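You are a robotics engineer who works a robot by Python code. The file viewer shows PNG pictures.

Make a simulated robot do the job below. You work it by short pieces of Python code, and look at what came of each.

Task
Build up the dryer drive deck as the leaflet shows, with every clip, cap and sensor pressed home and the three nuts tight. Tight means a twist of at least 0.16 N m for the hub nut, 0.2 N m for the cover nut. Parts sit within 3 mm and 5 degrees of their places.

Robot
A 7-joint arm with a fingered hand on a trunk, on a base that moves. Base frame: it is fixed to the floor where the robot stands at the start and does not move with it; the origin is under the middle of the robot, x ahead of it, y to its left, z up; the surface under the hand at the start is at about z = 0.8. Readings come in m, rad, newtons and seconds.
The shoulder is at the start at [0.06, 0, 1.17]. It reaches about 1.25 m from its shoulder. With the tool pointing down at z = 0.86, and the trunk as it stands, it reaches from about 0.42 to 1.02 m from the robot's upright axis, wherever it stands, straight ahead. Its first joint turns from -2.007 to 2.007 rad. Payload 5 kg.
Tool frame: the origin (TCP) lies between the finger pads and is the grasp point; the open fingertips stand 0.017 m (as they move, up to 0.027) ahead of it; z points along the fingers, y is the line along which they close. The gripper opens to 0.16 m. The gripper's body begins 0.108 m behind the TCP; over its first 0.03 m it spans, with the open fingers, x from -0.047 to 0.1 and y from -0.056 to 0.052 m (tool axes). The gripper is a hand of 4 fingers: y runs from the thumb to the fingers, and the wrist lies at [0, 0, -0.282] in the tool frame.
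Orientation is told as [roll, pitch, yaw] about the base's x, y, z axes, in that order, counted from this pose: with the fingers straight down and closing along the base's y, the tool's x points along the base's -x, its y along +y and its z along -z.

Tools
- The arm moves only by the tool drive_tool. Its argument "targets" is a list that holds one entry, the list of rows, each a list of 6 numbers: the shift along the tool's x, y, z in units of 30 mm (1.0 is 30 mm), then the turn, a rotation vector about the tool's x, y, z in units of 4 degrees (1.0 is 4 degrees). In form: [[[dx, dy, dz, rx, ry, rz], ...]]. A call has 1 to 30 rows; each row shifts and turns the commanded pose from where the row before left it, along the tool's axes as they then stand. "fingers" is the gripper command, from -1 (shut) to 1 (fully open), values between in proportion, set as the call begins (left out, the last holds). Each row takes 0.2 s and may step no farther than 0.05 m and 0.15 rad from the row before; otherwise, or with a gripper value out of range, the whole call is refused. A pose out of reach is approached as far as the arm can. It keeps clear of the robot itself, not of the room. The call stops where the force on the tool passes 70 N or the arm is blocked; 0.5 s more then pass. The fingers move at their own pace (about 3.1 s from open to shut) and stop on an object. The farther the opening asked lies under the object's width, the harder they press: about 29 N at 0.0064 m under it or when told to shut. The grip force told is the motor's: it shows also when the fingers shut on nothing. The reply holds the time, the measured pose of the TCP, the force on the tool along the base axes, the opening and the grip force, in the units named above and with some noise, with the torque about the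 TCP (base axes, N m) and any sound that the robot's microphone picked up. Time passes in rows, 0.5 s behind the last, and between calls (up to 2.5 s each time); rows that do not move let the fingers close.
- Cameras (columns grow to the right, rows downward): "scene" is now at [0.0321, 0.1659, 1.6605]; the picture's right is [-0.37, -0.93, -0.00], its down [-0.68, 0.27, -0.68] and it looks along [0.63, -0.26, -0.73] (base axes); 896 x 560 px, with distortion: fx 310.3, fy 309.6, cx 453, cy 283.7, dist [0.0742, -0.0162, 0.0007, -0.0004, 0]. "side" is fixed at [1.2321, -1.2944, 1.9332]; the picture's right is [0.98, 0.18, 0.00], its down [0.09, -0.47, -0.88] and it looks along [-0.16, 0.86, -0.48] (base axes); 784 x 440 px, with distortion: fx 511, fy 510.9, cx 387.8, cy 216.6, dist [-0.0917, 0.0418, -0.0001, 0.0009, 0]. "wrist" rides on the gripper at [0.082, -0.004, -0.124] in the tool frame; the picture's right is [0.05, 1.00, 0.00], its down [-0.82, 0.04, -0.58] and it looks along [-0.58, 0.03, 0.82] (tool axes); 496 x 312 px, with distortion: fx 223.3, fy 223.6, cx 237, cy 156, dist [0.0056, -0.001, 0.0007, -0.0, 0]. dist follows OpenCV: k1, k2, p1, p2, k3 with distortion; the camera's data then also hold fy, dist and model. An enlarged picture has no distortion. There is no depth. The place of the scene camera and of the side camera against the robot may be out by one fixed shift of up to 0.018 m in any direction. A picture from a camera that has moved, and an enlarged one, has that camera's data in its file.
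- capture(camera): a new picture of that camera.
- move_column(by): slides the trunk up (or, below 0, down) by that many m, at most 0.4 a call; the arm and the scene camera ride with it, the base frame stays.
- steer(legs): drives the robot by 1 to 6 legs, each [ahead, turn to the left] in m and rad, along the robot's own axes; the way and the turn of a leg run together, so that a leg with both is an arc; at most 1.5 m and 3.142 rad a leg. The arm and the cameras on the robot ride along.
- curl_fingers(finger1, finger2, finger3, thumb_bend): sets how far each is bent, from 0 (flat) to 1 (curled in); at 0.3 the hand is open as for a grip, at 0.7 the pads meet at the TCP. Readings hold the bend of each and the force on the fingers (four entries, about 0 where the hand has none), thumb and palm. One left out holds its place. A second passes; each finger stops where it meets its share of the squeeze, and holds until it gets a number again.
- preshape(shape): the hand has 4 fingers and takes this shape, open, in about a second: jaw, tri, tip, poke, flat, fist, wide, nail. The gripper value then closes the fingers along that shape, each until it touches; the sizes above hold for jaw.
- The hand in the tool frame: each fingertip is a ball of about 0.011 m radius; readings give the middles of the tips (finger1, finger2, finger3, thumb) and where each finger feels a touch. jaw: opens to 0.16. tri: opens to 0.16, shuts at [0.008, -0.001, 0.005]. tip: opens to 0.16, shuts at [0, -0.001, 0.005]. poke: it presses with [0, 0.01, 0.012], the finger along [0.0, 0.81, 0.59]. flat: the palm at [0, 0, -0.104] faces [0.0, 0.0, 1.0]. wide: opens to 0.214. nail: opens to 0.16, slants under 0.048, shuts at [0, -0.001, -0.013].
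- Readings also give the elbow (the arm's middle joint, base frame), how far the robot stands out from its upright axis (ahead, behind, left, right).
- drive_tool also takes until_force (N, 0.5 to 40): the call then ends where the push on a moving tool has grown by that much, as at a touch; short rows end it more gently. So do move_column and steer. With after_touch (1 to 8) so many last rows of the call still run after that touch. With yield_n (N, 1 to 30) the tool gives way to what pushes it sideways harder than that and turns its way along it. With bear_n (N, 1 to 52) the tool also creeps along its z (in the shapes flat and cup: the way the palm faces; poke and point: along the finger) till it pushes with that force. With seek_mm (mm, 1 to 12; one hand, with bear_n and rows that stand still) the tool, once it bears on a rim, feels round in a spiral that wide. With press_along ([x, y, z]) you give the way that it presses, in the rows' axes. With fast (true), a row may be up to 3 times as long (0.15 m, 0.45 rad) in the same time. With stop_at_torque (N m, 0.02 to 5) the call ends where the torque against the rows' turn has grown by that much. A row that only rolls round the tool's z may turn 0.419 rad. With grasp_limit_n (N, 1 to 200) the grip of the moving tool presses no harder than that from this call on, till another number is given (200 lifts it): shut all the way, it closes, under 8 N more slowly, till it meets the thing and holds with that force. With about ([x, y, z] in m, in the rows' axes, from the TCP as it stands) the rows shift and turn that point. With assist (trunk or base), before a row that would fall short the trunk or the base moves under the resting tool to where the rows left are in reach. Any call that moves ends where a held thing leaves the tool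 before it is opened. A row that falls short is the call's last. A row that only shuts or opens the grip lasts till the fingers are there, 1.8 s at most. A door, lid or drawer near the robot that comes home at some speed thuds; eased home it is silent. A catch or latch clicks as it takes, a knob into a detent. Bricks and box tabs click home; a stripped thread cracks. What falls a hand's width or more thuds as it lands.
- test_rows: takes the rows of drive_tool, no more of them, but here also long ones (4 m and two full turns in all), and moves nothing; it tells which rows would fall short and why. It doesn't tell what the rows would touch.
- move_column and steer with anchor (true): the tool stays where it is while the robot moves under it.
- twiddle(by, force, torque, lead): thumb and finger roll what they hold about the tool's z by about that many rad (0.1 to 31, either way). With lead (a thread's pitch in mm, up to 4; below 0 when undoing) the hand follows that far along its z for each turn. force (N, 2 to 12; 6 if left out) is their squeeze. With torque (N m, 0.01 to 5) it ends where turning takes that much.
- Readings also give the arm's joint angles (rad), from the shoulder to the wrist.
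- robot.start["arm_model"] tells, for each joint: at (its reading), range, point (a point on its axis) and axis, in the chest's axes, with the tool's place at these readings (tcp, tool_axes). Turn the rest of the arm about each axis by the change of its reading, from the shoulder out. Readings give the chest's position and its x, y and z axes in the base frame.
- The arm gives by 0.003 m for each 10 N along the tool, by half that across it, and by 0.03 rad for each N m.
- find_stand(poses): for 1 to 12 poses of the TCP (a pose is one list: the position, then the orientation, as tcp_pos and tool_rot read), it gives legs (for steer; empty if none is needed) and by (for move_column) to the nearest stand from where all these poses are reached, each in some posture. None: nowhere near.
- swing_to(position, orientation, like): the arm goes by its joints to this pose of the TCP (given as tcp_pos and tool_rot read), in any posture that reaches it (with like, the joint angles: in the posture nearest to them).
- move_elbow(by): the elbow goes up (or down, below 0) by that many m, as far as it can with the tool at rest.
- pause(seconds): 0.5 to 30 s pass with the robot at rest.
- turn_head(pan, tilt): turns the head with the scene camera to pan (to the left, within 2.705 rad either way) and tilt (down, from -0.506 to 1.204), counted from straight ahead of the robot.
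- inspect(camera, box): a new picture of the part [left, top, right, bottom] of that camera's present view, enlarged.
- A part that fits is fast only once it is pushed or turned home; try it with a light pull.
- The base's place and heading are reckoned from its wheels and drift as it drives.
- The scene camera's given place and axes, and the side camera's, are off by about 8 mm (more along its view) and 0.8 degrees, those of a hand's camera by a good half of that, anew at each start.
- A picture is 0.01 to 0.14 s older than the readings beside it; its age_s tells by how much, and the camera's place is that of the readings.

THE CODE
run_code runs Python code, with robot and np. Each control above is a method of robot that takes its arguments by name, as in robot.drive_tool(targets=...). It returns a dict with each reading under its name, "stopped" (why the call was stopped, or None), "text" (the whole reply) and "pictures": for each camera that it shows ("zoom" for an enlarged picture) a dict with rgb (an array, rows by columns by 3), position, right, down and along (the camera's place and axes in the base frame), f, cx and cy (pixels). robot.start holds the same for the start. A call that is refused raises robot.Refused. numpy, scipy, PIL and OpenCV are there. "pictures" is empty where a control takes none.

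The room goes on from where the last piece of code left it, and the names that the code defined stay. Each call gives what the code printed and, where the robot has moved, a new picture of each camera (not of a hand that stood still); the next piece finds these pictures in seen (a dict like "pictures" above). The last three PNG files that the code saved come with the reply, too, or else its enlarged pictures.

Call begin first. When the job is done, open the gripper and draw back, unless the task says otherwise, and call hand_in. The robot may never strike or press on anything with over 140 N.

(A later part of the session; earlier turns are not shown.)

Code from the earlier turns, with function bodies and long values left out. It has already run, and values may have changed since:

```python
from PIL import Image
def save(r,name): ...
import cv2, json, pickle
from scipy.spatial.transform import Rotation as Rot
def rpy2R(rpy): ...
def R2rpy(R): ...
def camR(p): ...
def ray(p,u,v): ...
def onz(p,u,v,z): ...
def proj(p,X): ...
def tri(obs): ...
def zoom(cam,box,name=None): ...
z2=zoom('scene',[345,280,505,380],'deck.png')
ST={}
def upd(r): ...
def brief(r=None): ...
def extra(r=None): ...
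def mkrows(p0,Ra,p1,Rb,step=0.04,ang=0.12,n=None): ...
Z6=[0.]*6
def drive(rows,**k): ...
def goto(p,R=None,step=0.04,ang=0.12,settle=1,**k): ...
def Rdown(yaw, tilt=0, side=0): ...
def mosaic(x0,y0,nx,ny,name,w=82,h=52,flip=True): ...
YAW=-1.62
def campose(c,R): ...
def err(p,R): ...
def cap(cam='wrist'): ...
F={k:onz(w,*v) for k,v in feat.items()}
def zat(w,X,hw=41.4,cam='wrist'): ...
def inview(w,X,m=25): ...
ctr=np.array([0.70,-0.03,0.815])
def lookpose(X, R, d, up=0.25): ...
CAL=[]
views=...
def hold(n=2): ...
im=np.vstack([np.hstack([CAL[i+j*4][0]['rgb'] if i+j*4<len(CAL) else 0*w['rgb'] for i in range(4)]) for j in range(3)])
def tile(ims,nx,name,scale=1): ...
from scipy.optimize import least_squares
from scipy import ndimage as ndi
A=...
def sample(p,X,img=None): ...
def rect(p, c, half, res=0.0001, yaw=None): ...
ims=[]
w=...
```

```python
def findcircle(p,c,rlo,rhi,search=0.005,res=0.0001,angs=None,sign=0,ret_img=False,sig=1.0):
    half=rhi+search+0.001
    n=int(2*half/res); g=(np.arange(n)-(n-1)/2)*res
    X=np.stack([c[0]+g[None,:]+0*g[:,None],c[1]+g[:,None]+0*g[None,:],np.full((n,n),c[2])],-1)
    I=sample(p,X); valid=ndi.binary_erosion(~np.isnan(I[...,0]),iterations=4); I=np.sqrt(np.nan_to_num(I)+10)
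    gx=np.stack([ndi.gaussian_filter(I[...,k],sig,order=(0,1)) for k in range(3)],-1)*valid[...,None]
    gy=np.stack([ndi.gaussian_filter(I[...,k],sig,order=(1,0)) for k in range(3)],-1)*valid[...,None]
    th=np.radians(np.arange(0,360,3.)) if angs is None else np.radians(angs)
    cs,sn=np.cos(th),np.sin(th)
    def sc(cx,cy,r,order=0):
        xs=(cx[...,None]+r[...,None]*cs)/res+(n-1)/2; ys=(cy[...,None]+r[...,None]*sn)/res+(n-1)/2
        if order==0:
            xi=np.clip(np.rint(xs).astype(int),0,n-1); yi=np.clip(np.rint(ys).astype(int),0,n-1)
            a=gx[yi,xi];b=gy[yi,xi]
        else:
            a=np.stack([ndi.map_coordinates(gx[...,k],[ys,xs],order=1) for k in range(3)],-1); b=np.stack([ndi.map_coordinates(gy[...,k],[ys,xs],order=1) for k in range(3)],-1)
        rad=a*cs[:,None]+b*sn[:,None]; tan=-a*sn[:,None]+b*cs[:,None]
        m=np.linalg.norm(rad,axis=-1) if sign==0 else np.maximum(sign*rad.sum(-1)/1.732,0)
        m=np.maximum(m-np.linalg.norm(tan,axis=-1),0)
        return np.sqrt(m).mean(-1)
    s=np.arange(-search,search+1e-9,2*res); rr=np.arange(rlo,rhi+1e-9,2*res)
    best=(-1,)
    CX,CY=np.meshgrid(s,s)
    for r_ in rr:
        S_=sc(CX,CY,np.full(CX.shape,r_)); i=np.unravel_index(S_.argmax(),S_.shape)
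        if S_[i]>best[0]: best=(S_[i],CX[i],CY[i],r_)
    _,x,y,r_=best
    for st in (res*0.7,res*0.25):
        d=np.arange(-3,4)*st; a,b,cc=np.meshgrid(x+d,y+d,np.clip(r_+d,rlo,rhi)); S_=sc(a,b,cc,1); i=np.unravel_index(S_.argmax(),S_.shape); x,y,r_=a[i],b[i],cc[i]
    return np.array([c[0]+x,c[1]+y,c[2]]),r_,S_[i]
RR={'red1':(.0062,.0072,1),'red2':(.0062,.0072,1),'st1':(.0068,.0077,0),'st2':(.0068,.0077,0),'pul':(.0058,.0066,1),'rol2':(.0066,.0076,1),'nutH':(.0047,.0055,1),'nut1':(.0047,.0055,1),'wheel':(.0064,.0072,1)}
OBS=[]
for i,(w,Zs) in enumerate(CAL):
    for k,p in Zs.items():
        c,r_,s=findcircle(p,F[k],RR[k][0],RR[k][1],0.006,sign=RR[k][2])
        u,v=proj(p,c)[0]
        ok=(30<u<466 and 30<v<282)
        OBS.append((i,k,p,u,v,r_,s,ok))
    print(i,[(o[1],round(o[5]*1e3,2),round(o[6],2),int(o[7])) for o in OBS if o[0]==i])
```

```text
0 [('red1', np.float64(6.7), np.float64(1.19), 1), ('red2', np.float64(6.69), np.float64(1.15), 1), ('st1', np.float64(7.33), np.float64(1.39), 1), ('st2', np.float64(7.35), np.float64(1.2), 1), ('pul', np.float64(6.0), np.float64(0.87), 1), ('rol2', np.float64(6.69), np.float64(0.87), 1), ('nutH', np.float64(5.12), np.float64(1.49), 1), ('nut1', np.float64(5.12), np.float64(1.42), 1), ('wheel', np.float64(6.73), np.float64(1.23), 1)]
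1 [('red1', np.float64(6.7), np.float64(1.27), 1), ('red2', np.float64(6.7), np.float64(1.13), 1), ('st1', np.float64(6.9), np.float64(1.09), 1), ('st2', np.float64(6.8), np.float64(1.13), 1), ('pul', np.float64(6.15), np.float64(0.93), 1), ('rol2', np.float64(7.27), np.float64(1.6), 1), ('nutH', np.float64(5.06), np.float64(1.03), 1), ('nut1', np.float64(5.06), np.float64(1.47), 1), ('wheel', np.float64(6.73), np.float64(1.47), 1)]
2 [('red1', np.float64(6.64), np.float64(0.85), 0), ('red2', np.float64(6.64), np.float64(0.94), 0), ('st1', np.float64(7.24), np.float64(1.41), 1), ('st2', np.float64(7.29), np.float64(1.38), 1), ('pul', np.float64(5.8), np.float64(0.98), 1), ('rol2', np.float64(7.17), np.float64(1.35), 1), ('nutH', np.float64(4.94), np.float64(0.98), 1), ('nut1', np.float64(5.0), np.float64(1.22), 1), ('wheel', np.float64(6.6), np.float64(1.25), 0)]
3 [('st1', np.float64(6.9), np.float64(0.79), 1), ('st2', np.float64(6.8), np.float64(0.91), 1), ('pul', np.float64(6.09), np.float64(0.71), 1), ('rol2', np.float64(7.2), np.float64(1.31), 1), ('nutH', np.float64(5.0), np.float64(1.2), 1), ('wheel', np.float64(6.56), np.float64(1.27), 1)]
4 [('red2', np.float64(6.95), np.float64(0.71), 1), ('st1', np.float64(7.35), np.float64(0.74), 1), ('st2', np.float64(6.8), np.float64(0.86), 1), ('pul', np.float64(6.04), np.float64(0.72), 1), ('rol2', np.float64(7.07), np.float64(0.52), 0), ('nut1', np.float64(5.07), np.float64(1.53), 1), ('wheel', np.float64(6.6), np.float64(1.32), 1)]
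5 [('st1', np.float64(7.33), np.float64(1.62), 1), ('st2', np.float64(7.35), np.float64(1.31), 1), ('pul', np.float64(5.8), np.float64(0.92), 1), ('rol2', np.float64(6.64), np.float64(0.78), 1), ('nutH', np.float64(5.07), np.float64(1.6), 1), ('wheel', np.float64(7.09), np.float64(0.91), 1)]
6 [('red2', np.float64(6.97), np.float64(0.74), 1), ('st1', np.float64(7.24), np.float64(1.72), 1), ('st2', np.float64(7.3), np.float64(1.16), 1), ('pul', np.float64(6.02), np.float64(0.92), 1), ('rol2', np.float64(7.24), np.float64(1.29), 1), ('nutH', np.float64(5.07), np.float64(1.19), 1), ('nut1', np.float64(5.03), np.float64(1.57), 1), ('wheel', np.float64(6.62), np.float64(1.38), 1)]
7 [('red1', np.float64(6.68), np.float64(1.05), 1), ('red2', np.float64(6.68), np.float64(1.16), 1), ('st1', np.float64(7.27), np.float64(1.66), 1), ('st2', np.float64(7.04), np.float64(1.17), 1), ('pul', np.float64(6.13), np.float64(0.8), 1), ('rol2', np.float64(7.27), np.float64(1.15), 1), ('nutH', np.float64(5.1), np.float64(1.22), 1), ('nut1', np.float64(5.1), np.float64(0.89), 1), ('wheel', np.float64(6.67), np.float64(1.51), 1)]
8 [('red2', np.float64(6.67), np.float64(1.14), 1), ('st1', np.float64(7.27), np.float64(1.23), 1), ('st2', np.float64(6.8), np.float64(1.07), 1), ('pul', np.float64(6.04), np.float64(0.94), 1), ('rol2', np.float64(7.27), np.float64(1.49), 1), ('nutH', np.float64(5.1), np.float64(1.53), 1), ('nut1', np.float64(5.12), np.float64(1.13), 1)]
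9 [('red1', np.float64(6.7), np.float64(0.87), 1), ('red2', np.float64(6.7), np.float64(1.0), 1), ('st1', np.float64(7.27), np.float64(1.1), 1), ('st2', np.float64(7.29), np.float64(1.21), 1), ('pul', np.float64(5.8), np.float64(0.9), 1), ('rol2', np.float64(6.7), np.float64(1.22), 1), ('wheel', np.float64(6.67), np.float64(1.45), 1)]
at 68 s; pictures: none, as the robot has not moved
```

```python
keys=list(F); good=[o for o in OBS if o[7] and o[6]>0.4]
RC0=np.mean([w['Rt'].T@camR(w) for w,_ in CAL],0); u_,s_,v_=np.linalg.svd(RC0); RC0=u_@v_
TC0=np.mean([w['Rt'].T@(w['position']-w['tcp']) for w,_ in CAL],0); print(RC0,TC0)
def resid(x,mode,useF=False):
    out=[]
    for i,k,p,u,v,r_,s,ok in good:
        if mode=='cam': Rc=camR(p); o=np.array(p['position'])
        else: Rc=p['Rt']@RC0; o=p['tcp']+p['Rt']@TC0
        o=o+Rc@x[:3]; Rc=Rc@Rot.from_rotvec(x[3:6]).as_matrix()
        X=x[7+3*keys.index(k):][:3]; c=Rc.T@(X-o); f=p['f']*(1+(x[6] if useF else 0))
        out+=[(c[0]-(u-p['cx'])/f*c[2])*1e3,(c[1]-(v-p['cy'])/f*c[2])*1e3]
    return np.array(out)
x0=np.r_[np.zeros(7),np.concatenate([F[k] for k in keys])]
SOL={}
for mode in ('cam','tcp'):
  for useF in (False,True):
    s=least_squares(resid,x0,args=(mode,useF),loss='soft_l1',f_scale=0.2,x_scale=0.001); SOL[mode,useF]=s
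    e=s.fun.reshape(-1,2); print(mode,useF,s.x[:7]*1e3,'med',np.median(np.linalg.norm(e,axis=1)),'rms',np.sqrt((e**2).sum(1).mean()))
    if not useF:
        for i in range(len(CAL)): print('  ',i,np.median(e[[g[0]==i for g in good]],0),np.std(e[[g[0]==i for g in good]],0))
        print(s.x[7:].reshape(-1,3))
```

```text
[[ 0.0508 -0.8151 -0.5771]
 [ 0.9987  0.0414  0.0293]
 [-0.     -0.5778  0.8162]] [ 0.0818 -0.0046 -0.1234]
cam False [-6.154  -0.9887 11.3861  0.0599 10.0242 -6.2474 79.1047] med 0.6236947711670207 rms 1.0573893639204117
   0 [ 0.3282 -1.4953] [0.2766 0.1981]
   1 [ 0.3231 -0.2063] [0.1962 0.3407]
   2 [-0.6898 -0.5741] [0.2829 0.3508]
   3 [0.2339 1.276 ] [0.2014 0.4642]
   4 [-0.3749  0.0719] [0.2804 0.1598]
   5 [-0.1871 -0.0131] [0.2108 0.1735]
   6 [0.3271 0.4771] [0.3351 0.2013]
   7 [-0.0904  0.4971] [0.2844 0.1602]
   8 [-1.0116 -1.9332] [0.1686 0.4044]
   9 [-0.025   0.0517] [0.1828 0.3582]
[[ 0.8354  0.0363  0.84  ]
 [ 0.7809  0.0385  0.84  ]
 [ 0.7265  0.0408  0.8395]
 [ 0.6749  0.0429  0.8392]
 [ 0.7264 -0.0142  0.8478]
 [ 0.7304 -0.0979  0.8653]
 [ 0.7113 -0.159   0.8437]
 [ 0.7707 -0.1576  0.8433]
 [ 0.6122 -0.0757  0.8745]]
cam True [-6.2917 -2.6598 13.1167 -0.935  11.4515 -7.1233 33.1636] med 0.6363948780717332 rms 1.0338657891944398
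tcp False [ -4.1526   0.7494   2.4647   1.801    1.1929   4.0394 -95.686 ] med 0.4887645478282965 rms 0.6854387441052933
   0 [ 0.2687 -0.1614] [0.29   0.1183]
   1 [-0.2272  0.9837] [0.1884 0.3655]
   2 [ 0.9343 -0.0091] [0.2723 0.1701]
   3 [-0.5632 -0.2873] [0.1778 0.1555]
   4 [ 0.1732 -0.1981] [0.1311 0.1452]
   5 [0.6058 0.4173] [0.257  0.3115]
   6 [-0.1526  0.1047] [0.1525 0.1569]
   7 [-0.5003 -0.0771] [0.2075 0.1766]
   8 [ 0.1291 -0.2463] [0.1984 0.1552]
   9 [0.0405 0.4042] [0.0787 0.2725]
[[ 0.8421  0.0366  0.8397]
 [ 0.7848  0.0393  0.8409]
 [ 0.7286  0.0424  0.8412]
 [ 0.6756  0.0453  0.8411]
 [ 0.728  -0.0141  0.8491]
 [ 0.7312 -0.1008  0.8666]
 [ 0.7104 -0.1642  0.8435]
 [ 0.7715 -0.1628  0.8435]
 [ 0.6098 -0.0757  0.8775]]
tcp True [-4.1646  0.8953  2.427   1.931   1.1318  4.1607 -2.9952] med 0.4851389849660369 rms 0.6813680432676107
at 68 s; pictures: none, as the robot has not moved
```

```python
xs=SOL['tcp',False].x
TC=TC0+RC0@xs[:3]; RC=RC0@Rot.from_rotvec(xs[3:6]).as_matrix(); print(TC)
for i,k in enumerate(keys): F[k]=xs[7+3*i:][:3].copy()
def fix(p):
    p=dict(p); p['raw']=(p['position'],p['right'],p['down'],p['along'])
    p['position']=p['tcp']+p['Rt']@TC; M=p['Rt']@RC
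    p['right'],p['down'],p['along']=M.T; return p
_cap=cap; _zat=zat
def cap(): return fix(_cap('wrist'))
def zat(w,X,hw=41.4): return fix(_zat(w,X,hw))
R=Rdown(YAW); p=np.array([0.76,0.02,0.96])
goto(ST['p']+[0,0,0.02]); goto(p,R,settle=3)
def meas():
    w=cap(); out=[]
    for k in ('red2','nut1'):
        z=zat(w,F[k]); c,r_,s=findcircle(z,F[k],RR[k][0],RR[k][1],0.002,sign=1); out.append((c-F[k])[:2]*1e3)
    return np.concatenate(out), (w['raw'][0]-ST['p']-R@TC0)*1e3
for d in [(0,0,0),(0,0,0)]+[(0,0.5,0)]*6+[(0,-0.5,0)]*4+[(0.5,0,0)]*5:
    drive([[x/30 for x in d]+[0,0,0],Z6,Z6]); e=err(p,R); m=meas()
    print(d,np.round(e[0],1),np.round(e[1],1),'vis',np.round(m[0],2),'cam',np.round(m[1],1))
```

```text
[ 0.0795 -0.0086 -0.1218]
(0, 0, 0) [-1.5 -1.8  0.2] [-0.1 -2.   0. ] vis [-2.21 -1.   -2.28 -0.59] cam [-0.7 -0.1 -0. ]
(0, 0, 0) [-1.5 -1.8  0.2] [-0.1 -2.   0. ] vis [-2.18 -1.   -2.28 -0.59] cam [-0.7 -0.1 -0. ]
(0, 0.5, 0) [-1.5 -1.8  0.2] [-0.1 -2.   0. ] vis [-2.21 -1.   -2.28 -0.56] cam [-0.7 -0.1 -0. ]
(0, 0.5, 0) [ 0.6 -1.6 -0.3] [-0.1 -2.   0. ] vis [-1.23  0.05 -1.4   0.27] cam [-1.6  1.1 -0. ]
(0, 0.5, 0) [ 0.6 -1.6 -0.3] [-0.1 -2.   0. ] vis [-1.25  0.07 -1.43  0.3 ] cam [-1.6  1.  -0. ]
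(0, 0.5, 0) [ 0.2 -1.4 -1.3] [-0.1 -2.   0. ] vis [-2.26  0.12 -2.28  1.98] cam [-0.3  1.   1.2]
(0, 0.5, 0) [ 0.3 -0.2  0.8] [-0.1 -2.   0. ] vis [-2.21  0.12 -2.28  0.6 ] cam [ 0.2 -0.9 -1.1]
(0, 0.5, 0) [ 0.4 -1.5  0.6] [-0.1 -2.   0. ] vis [-2.28 -0.29 -2.28  0.27] cam [1.4 1.6 0.1]
(0, -0.5, 0) [1.3 1.  0.8] [-0.1 -2.   0. ] vis [-1.89  1.13 -2.18  0.73] cam [-0.8 -0.9 -0. ]
(0, -0.5, 0) [1.3 1.  0.9] [-0.1 -2.   0. ] vis [-1.89  1.09 -2.14  0.67] cam [-0.8 -0.9 -0. ]
(0, -0.5, 0) [ 0.5 -0.7 -0.2] [-0.1 -2.   0. ] vis [-1.82 -0.53 -2.   -0.07] cam [-0.1  1.   1.3]
(0, -0.5, 0) [-0.6 -0.1  0.7] [-0.1 -2.   0. ] vis [-1.6   0.93 -1.8   0.85] cam [ 0.2 -0.1  0.6]
(0.5, 0, 0) [-0.7 -0.1  0.2] [-0.1 -2.   0. ] vis [-1.97 -0.2  -2.26 -0.15] cam [0.6 0.1 0.4]
(0.5, 0, 0) [-0.7 -0.2  0.2] [-0.1 -2.   0. ] vis [-1.97 -0.13 -2.21 -0.13] cam [0.6 0.1 0.5]
(0.5, 0, 0) [-0.9  1.1 -0.2] [-0.1 -2.   0. ] vis [-2.28 -0.19 -2.28  0.51] cam [ 0.2 -0.5  1.3]
(0.5, 0, 0) [0.2 1.7 1. ] [-0.1 -2.   0. ] vis [-1.6  -0.11 -1.82 -0.15] cam [-1.   0.8  0.1]
(0.5, 0, 0) [-0.6  2.4 -1.5] [-0.1 -2.   0. ] vis [-2.23  0.64 -2.28  2.29] cam [-0.1 -1.4  1.3]
at 84 s; pictures: scene, wrist, side, 236_zoom.png, 239_zoom.png, 240_zoom.png
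```

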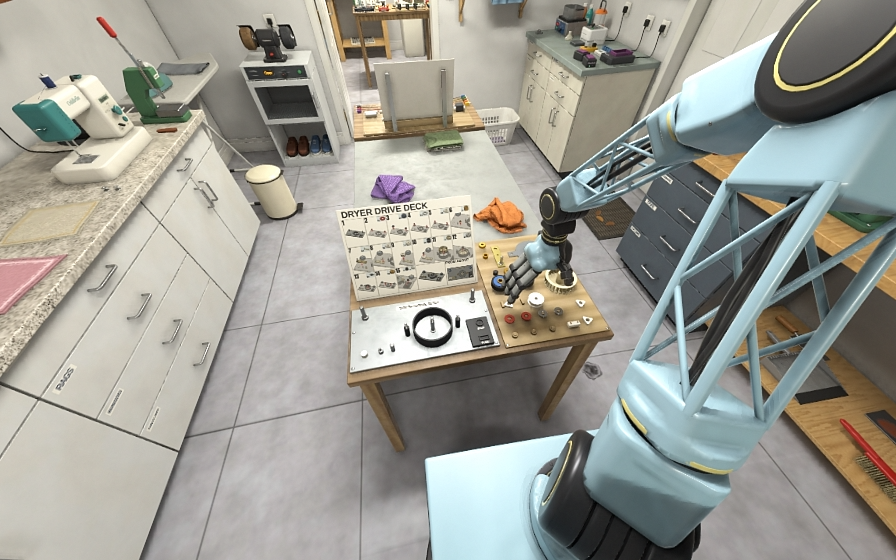

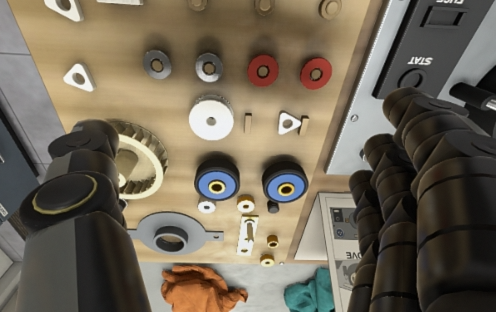

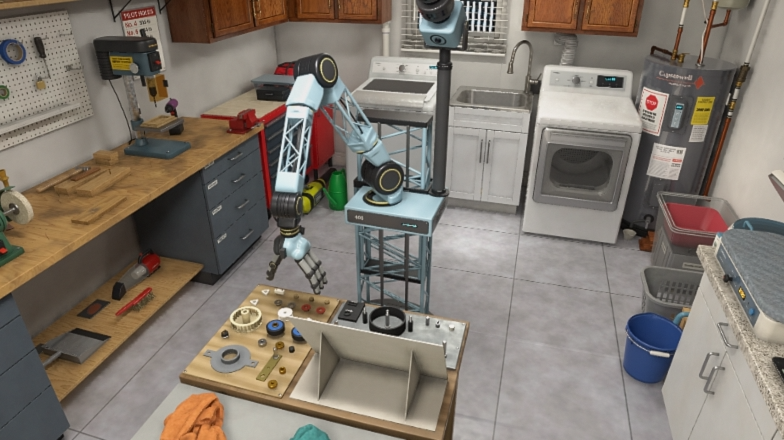

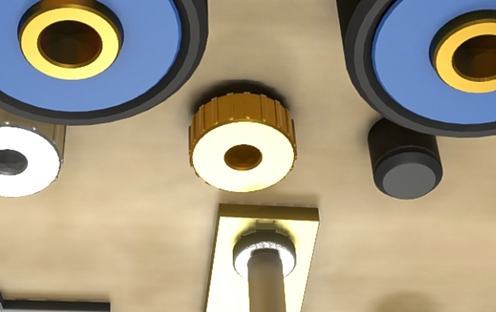

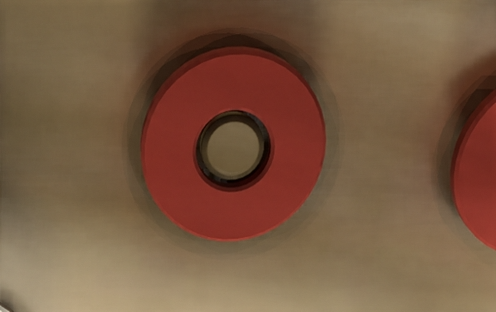

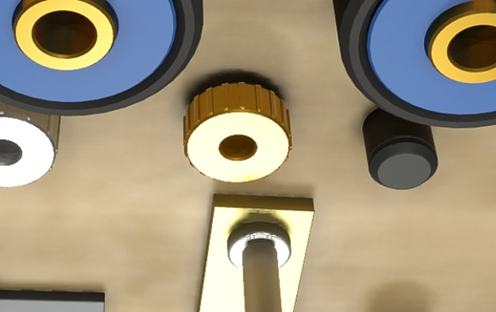

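```python
goto([0.85,0.03,1.0],Rdown(YAW))
R=Rdown(YAW,-0.3); goto(campose([1.07,0.03,1.2],R),R,settle=3); brief()
wd=cap(); zd=zat(wd,[1.07,0.0,0.84],hw=150)
Image.fromarray(cv2.resize(wd['rgb'],None,fx=3,fy=3,interpolation=cv2.INTER_CUBIC)).save('a.png')
```

```text
t 86.7 p [ 1.0691 -0.0131  1.0568] rot [-0.001  0.304 -1.624] F [0.5 0.  0.4] T [0.   0.04 0.  ] w 0.1598 g 0.1 stop None
at 87 s; pictures: scene, wrist, side, a.png
```

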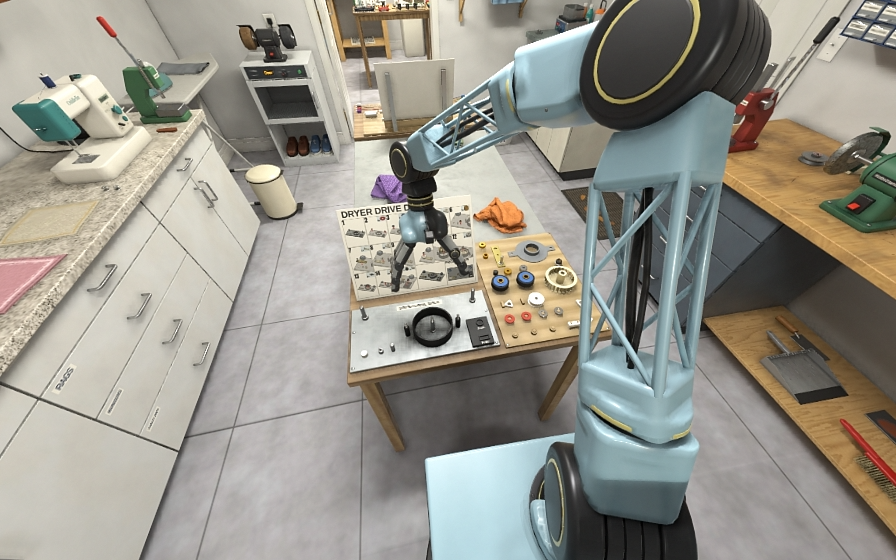

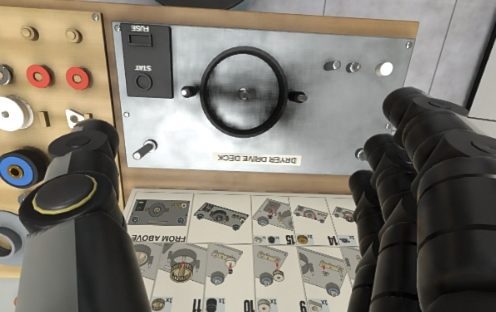

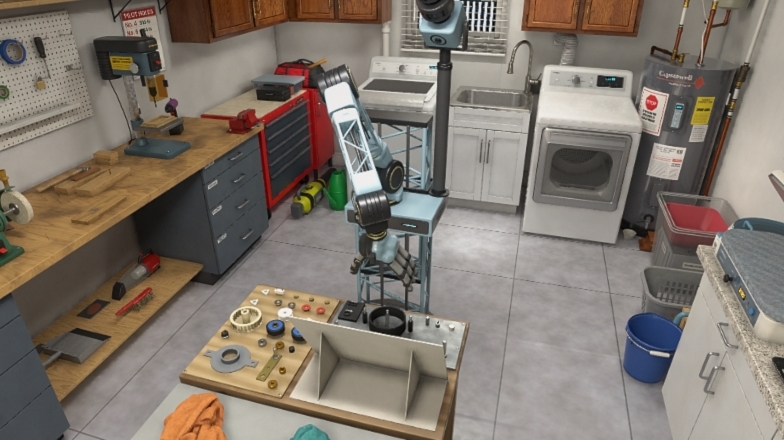

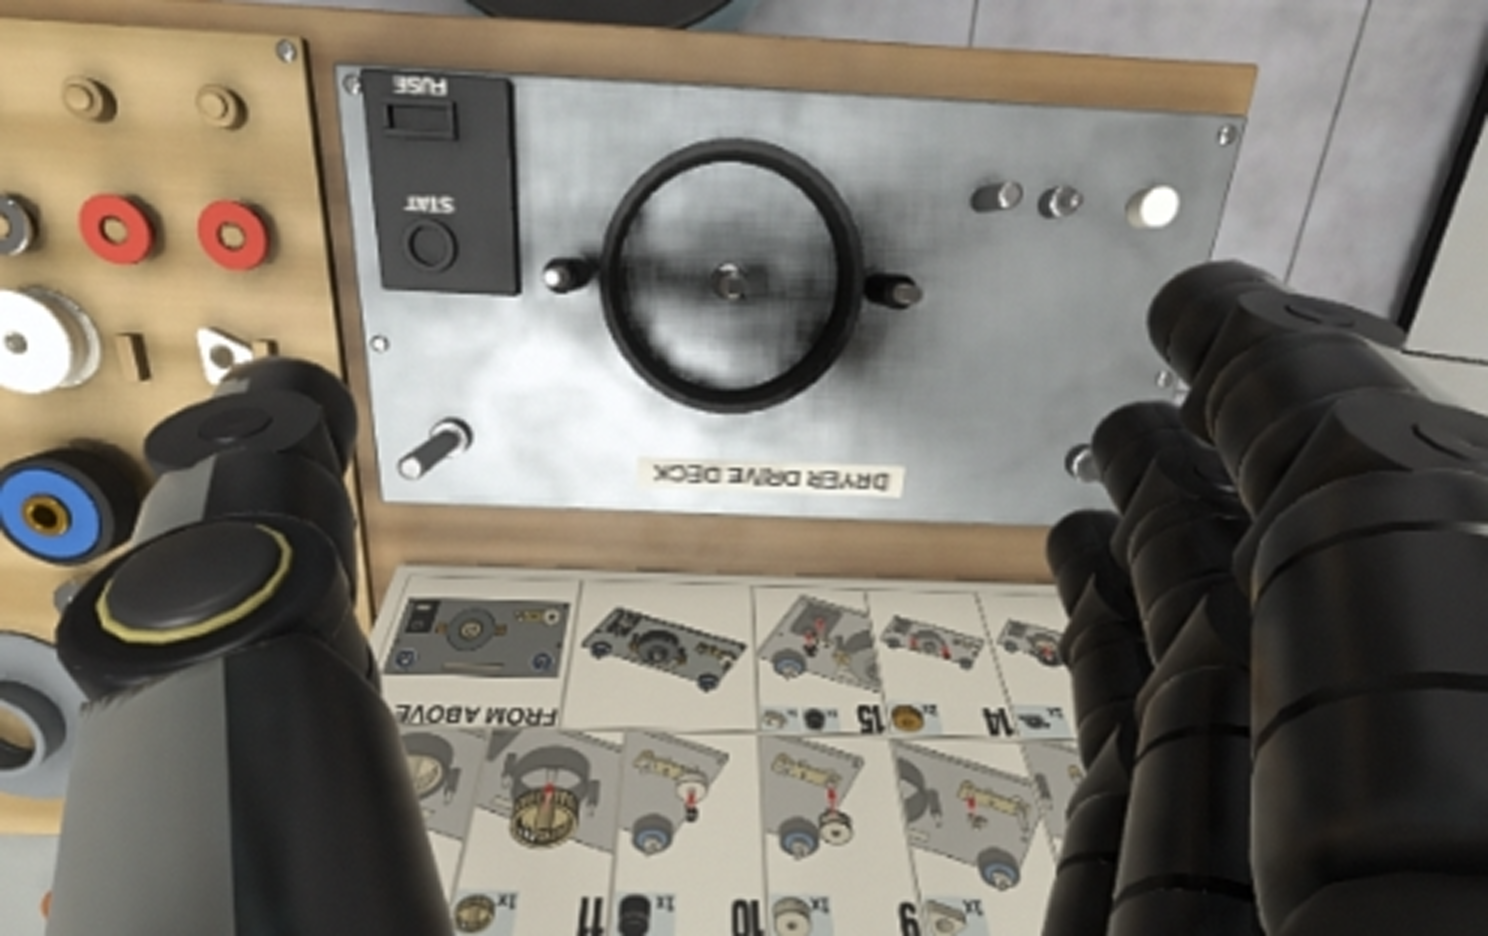

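```python
pairs=dict(axR=((410,467),(714,55)),shaft=((733,283),(484,215)),studR=((555,277),(629,198)),studL=((909,295),(335,247)),piv=((1008,194),(259,363)),pin=((1073,200),(194,384)),pad=((1159,206),(106,411)),stat=((429,245),(753,239)),fuse=((420,119),(779,323)))
D={}
for k,(a,b) in pairs.items():
    D[k]=tri([(wd,a[0]/3,a[1]/3),(z2,*b)]); print(k,D[k])
D['axL']=onz(z2,89,153,D['axR'][2]); print(D['axL'])
SV=[]
def survey(X,R,d,keysD,up=0.15,zmin=0.955):
    p=lookpose(X,R,d,up)
    while p[2]<zmin: d+=0.01; p=lookpose(X,R,d,up)
    r=goto(p,R,settle=3); assert not r['stopped']
    w=cap(); Zs={k:zat(w,v) for k,v in keysD.items() if inview(w,v)}
    SV.append((w,Zs)); print(len(SV)-1,p,list(Zs)); return Zs
DD={k:v-[0,0,0.012 if k in('axR','axL','shaft','studR','studL') else 0.004] for k,v in D.items()}
for X,(yw,tl) in [([0.97,-0.01,0.86],(0,0.3)),([0.97,-0.01,0.86],(0,-0.4)),([0.99,-0.01,0.86],(0.9,0.1)),([1.0,-0.01,0.86],(-1.0,0.1)),([1.2,-0.02,0.86],(-1.0,0.1)),([1.2,-0.02,0.86],(0,-0.4)),([1.2,-0.02,0.86],(0,0.3)),([1.19,-0.02,0.86],(0.9,0.1))]:
    survey(X,Rdown(YAW+yw,tl),0.27,DD,zmin=0.97)
tile([s[0] for s in SV],4,'a.png')
```

```text
axR [ 0.9136 -0.0756  0.873 ]
shaft [1.0701 0.0156 0.8961]
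studR [0.9916 0.0166 0.8831]
studL [1.1475 0.0115 0.8926]
piv [1.195  0.0546 0.8697]
pin [1.2287 0.0529 0.8618]
pad [1.2742 0.0513 0.8535]
stat [0.9228 0.0307 0.8407]
fuse [0.9268 0.087  0.8444]
[ 1.2628 -0.0906  0.873 ]
0 [0.9714 0.0759 0.9747] ['axR', 'shaft', 'studR', 'stat', 'fuse']
1 [ 0.9672 -0.0194  0.9832] ['axR', 'studR', 'piv', 'pin', 'stat', 'fuse']
2 [0.9503 0.0216 0.9726] ['axR', 'shaft', 'studR', 'studL', 'stat', 'axL']
3 [1.0428 0.0173 0.9726] ['axR', 'shaft', 'studR', 'stat']
4 [1.2428 0.0073 0.9726] ['axR', 'shaft', 'studR', 'studL', 'piv', 'pin', 'axL']
5 [ 1.1972 -0.0294  0.9832] ['studL', 'piv', 'pin', 'pad', 'axL']
6 [1.2014 0.0659 0.9747] ['studL', 'piv', 'pin', 'pad', 'axL']
7 [1.1503 0.0116 0.9726] ['studL', 'piv', 'pin', 'pad', 'axL']
at 106 s; pictures: scene, wrist, side, a.png
```

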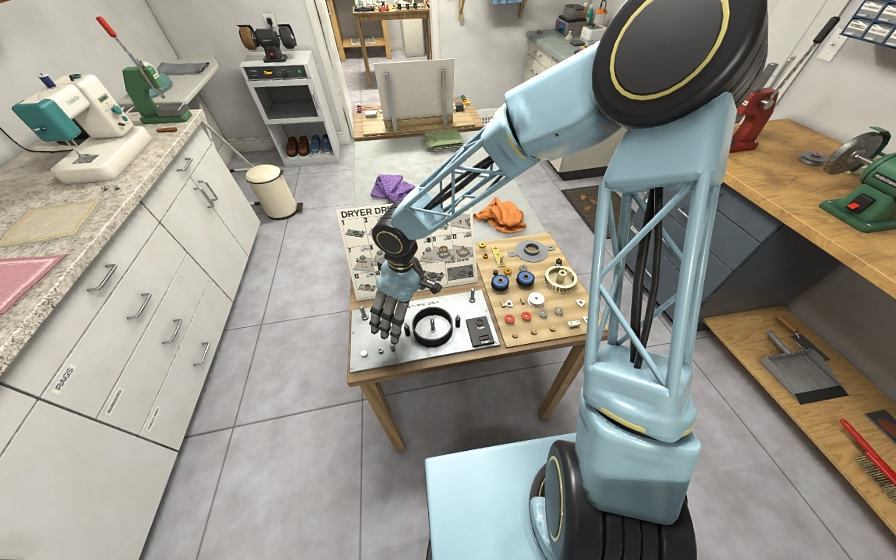

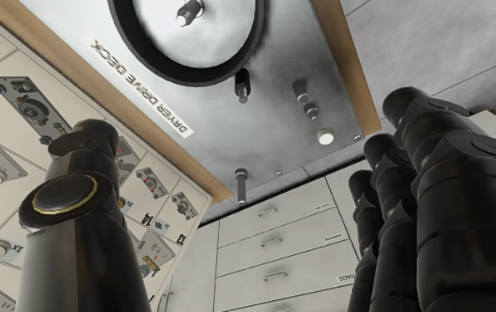

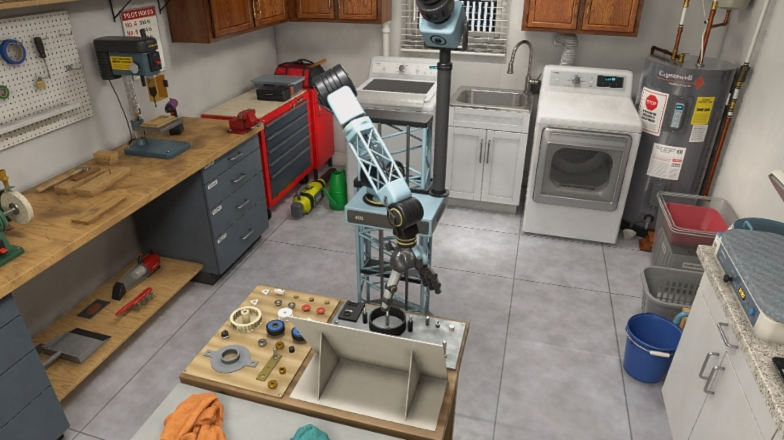

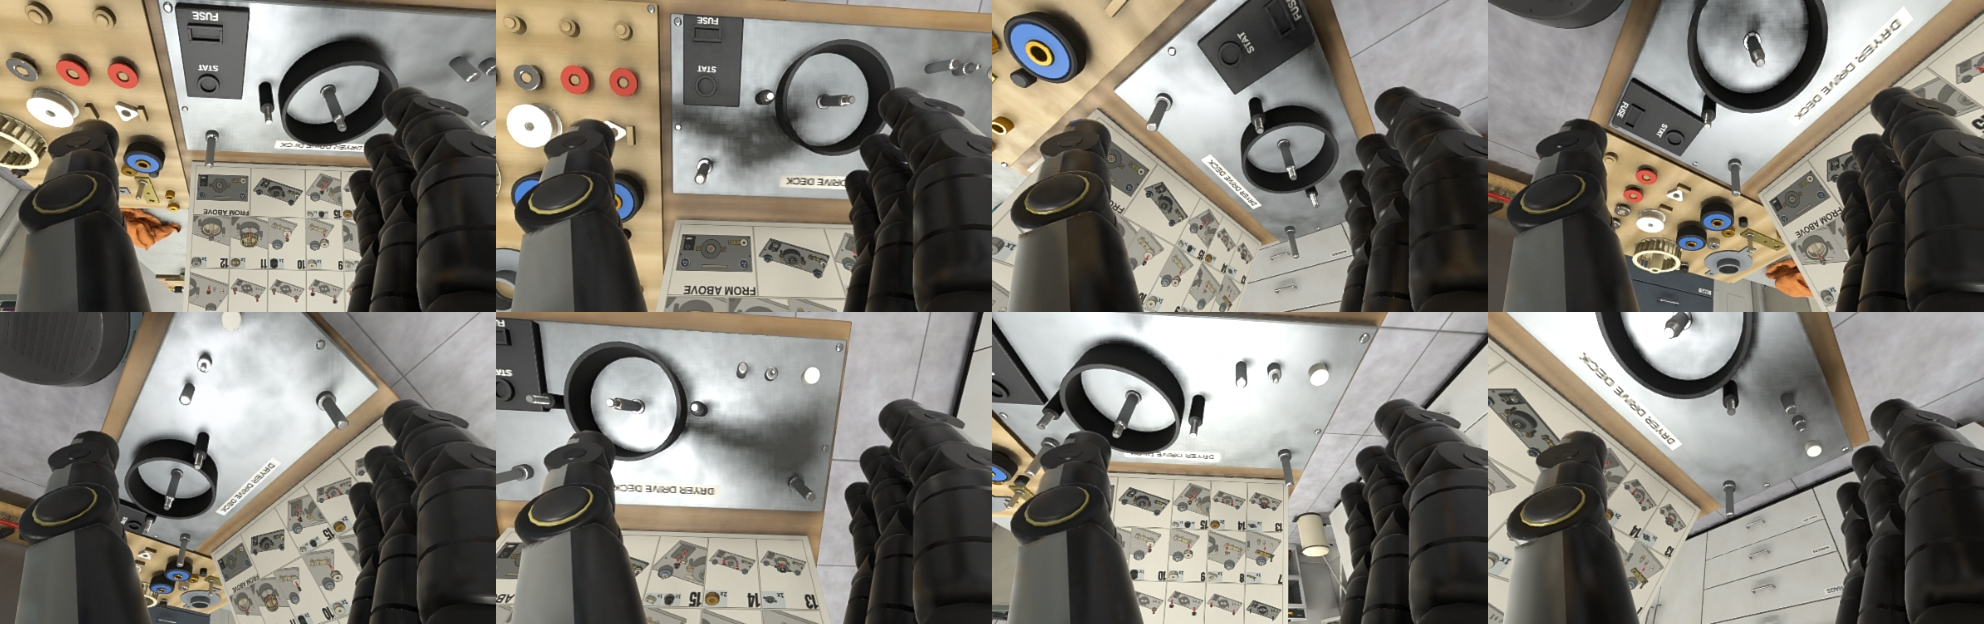

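```python
def lab(im,t):
    im=np.ascontiguousarray(im['rgb'] if isinstance(im,dict) else im).copy(); cv2.putText(im,str(t),(4,18),0,0.6,(255,0,255),2); return im
def grp(ks,name,nx=4):
    ims=[lab(Z[k],f'{k} {i}') for k in ks for i,(w,Z) in enumerate(SV) if k in Z]; tile(ims,nx,name)
grp(['axR','axL'],'a.png'); grp(['shaft','studR','studL'],'b.png'); grp(['piv','pad','stat','fuse'],'c.png')
```

```text
at 106 s; pictures: a.png, b.png, c.png
```

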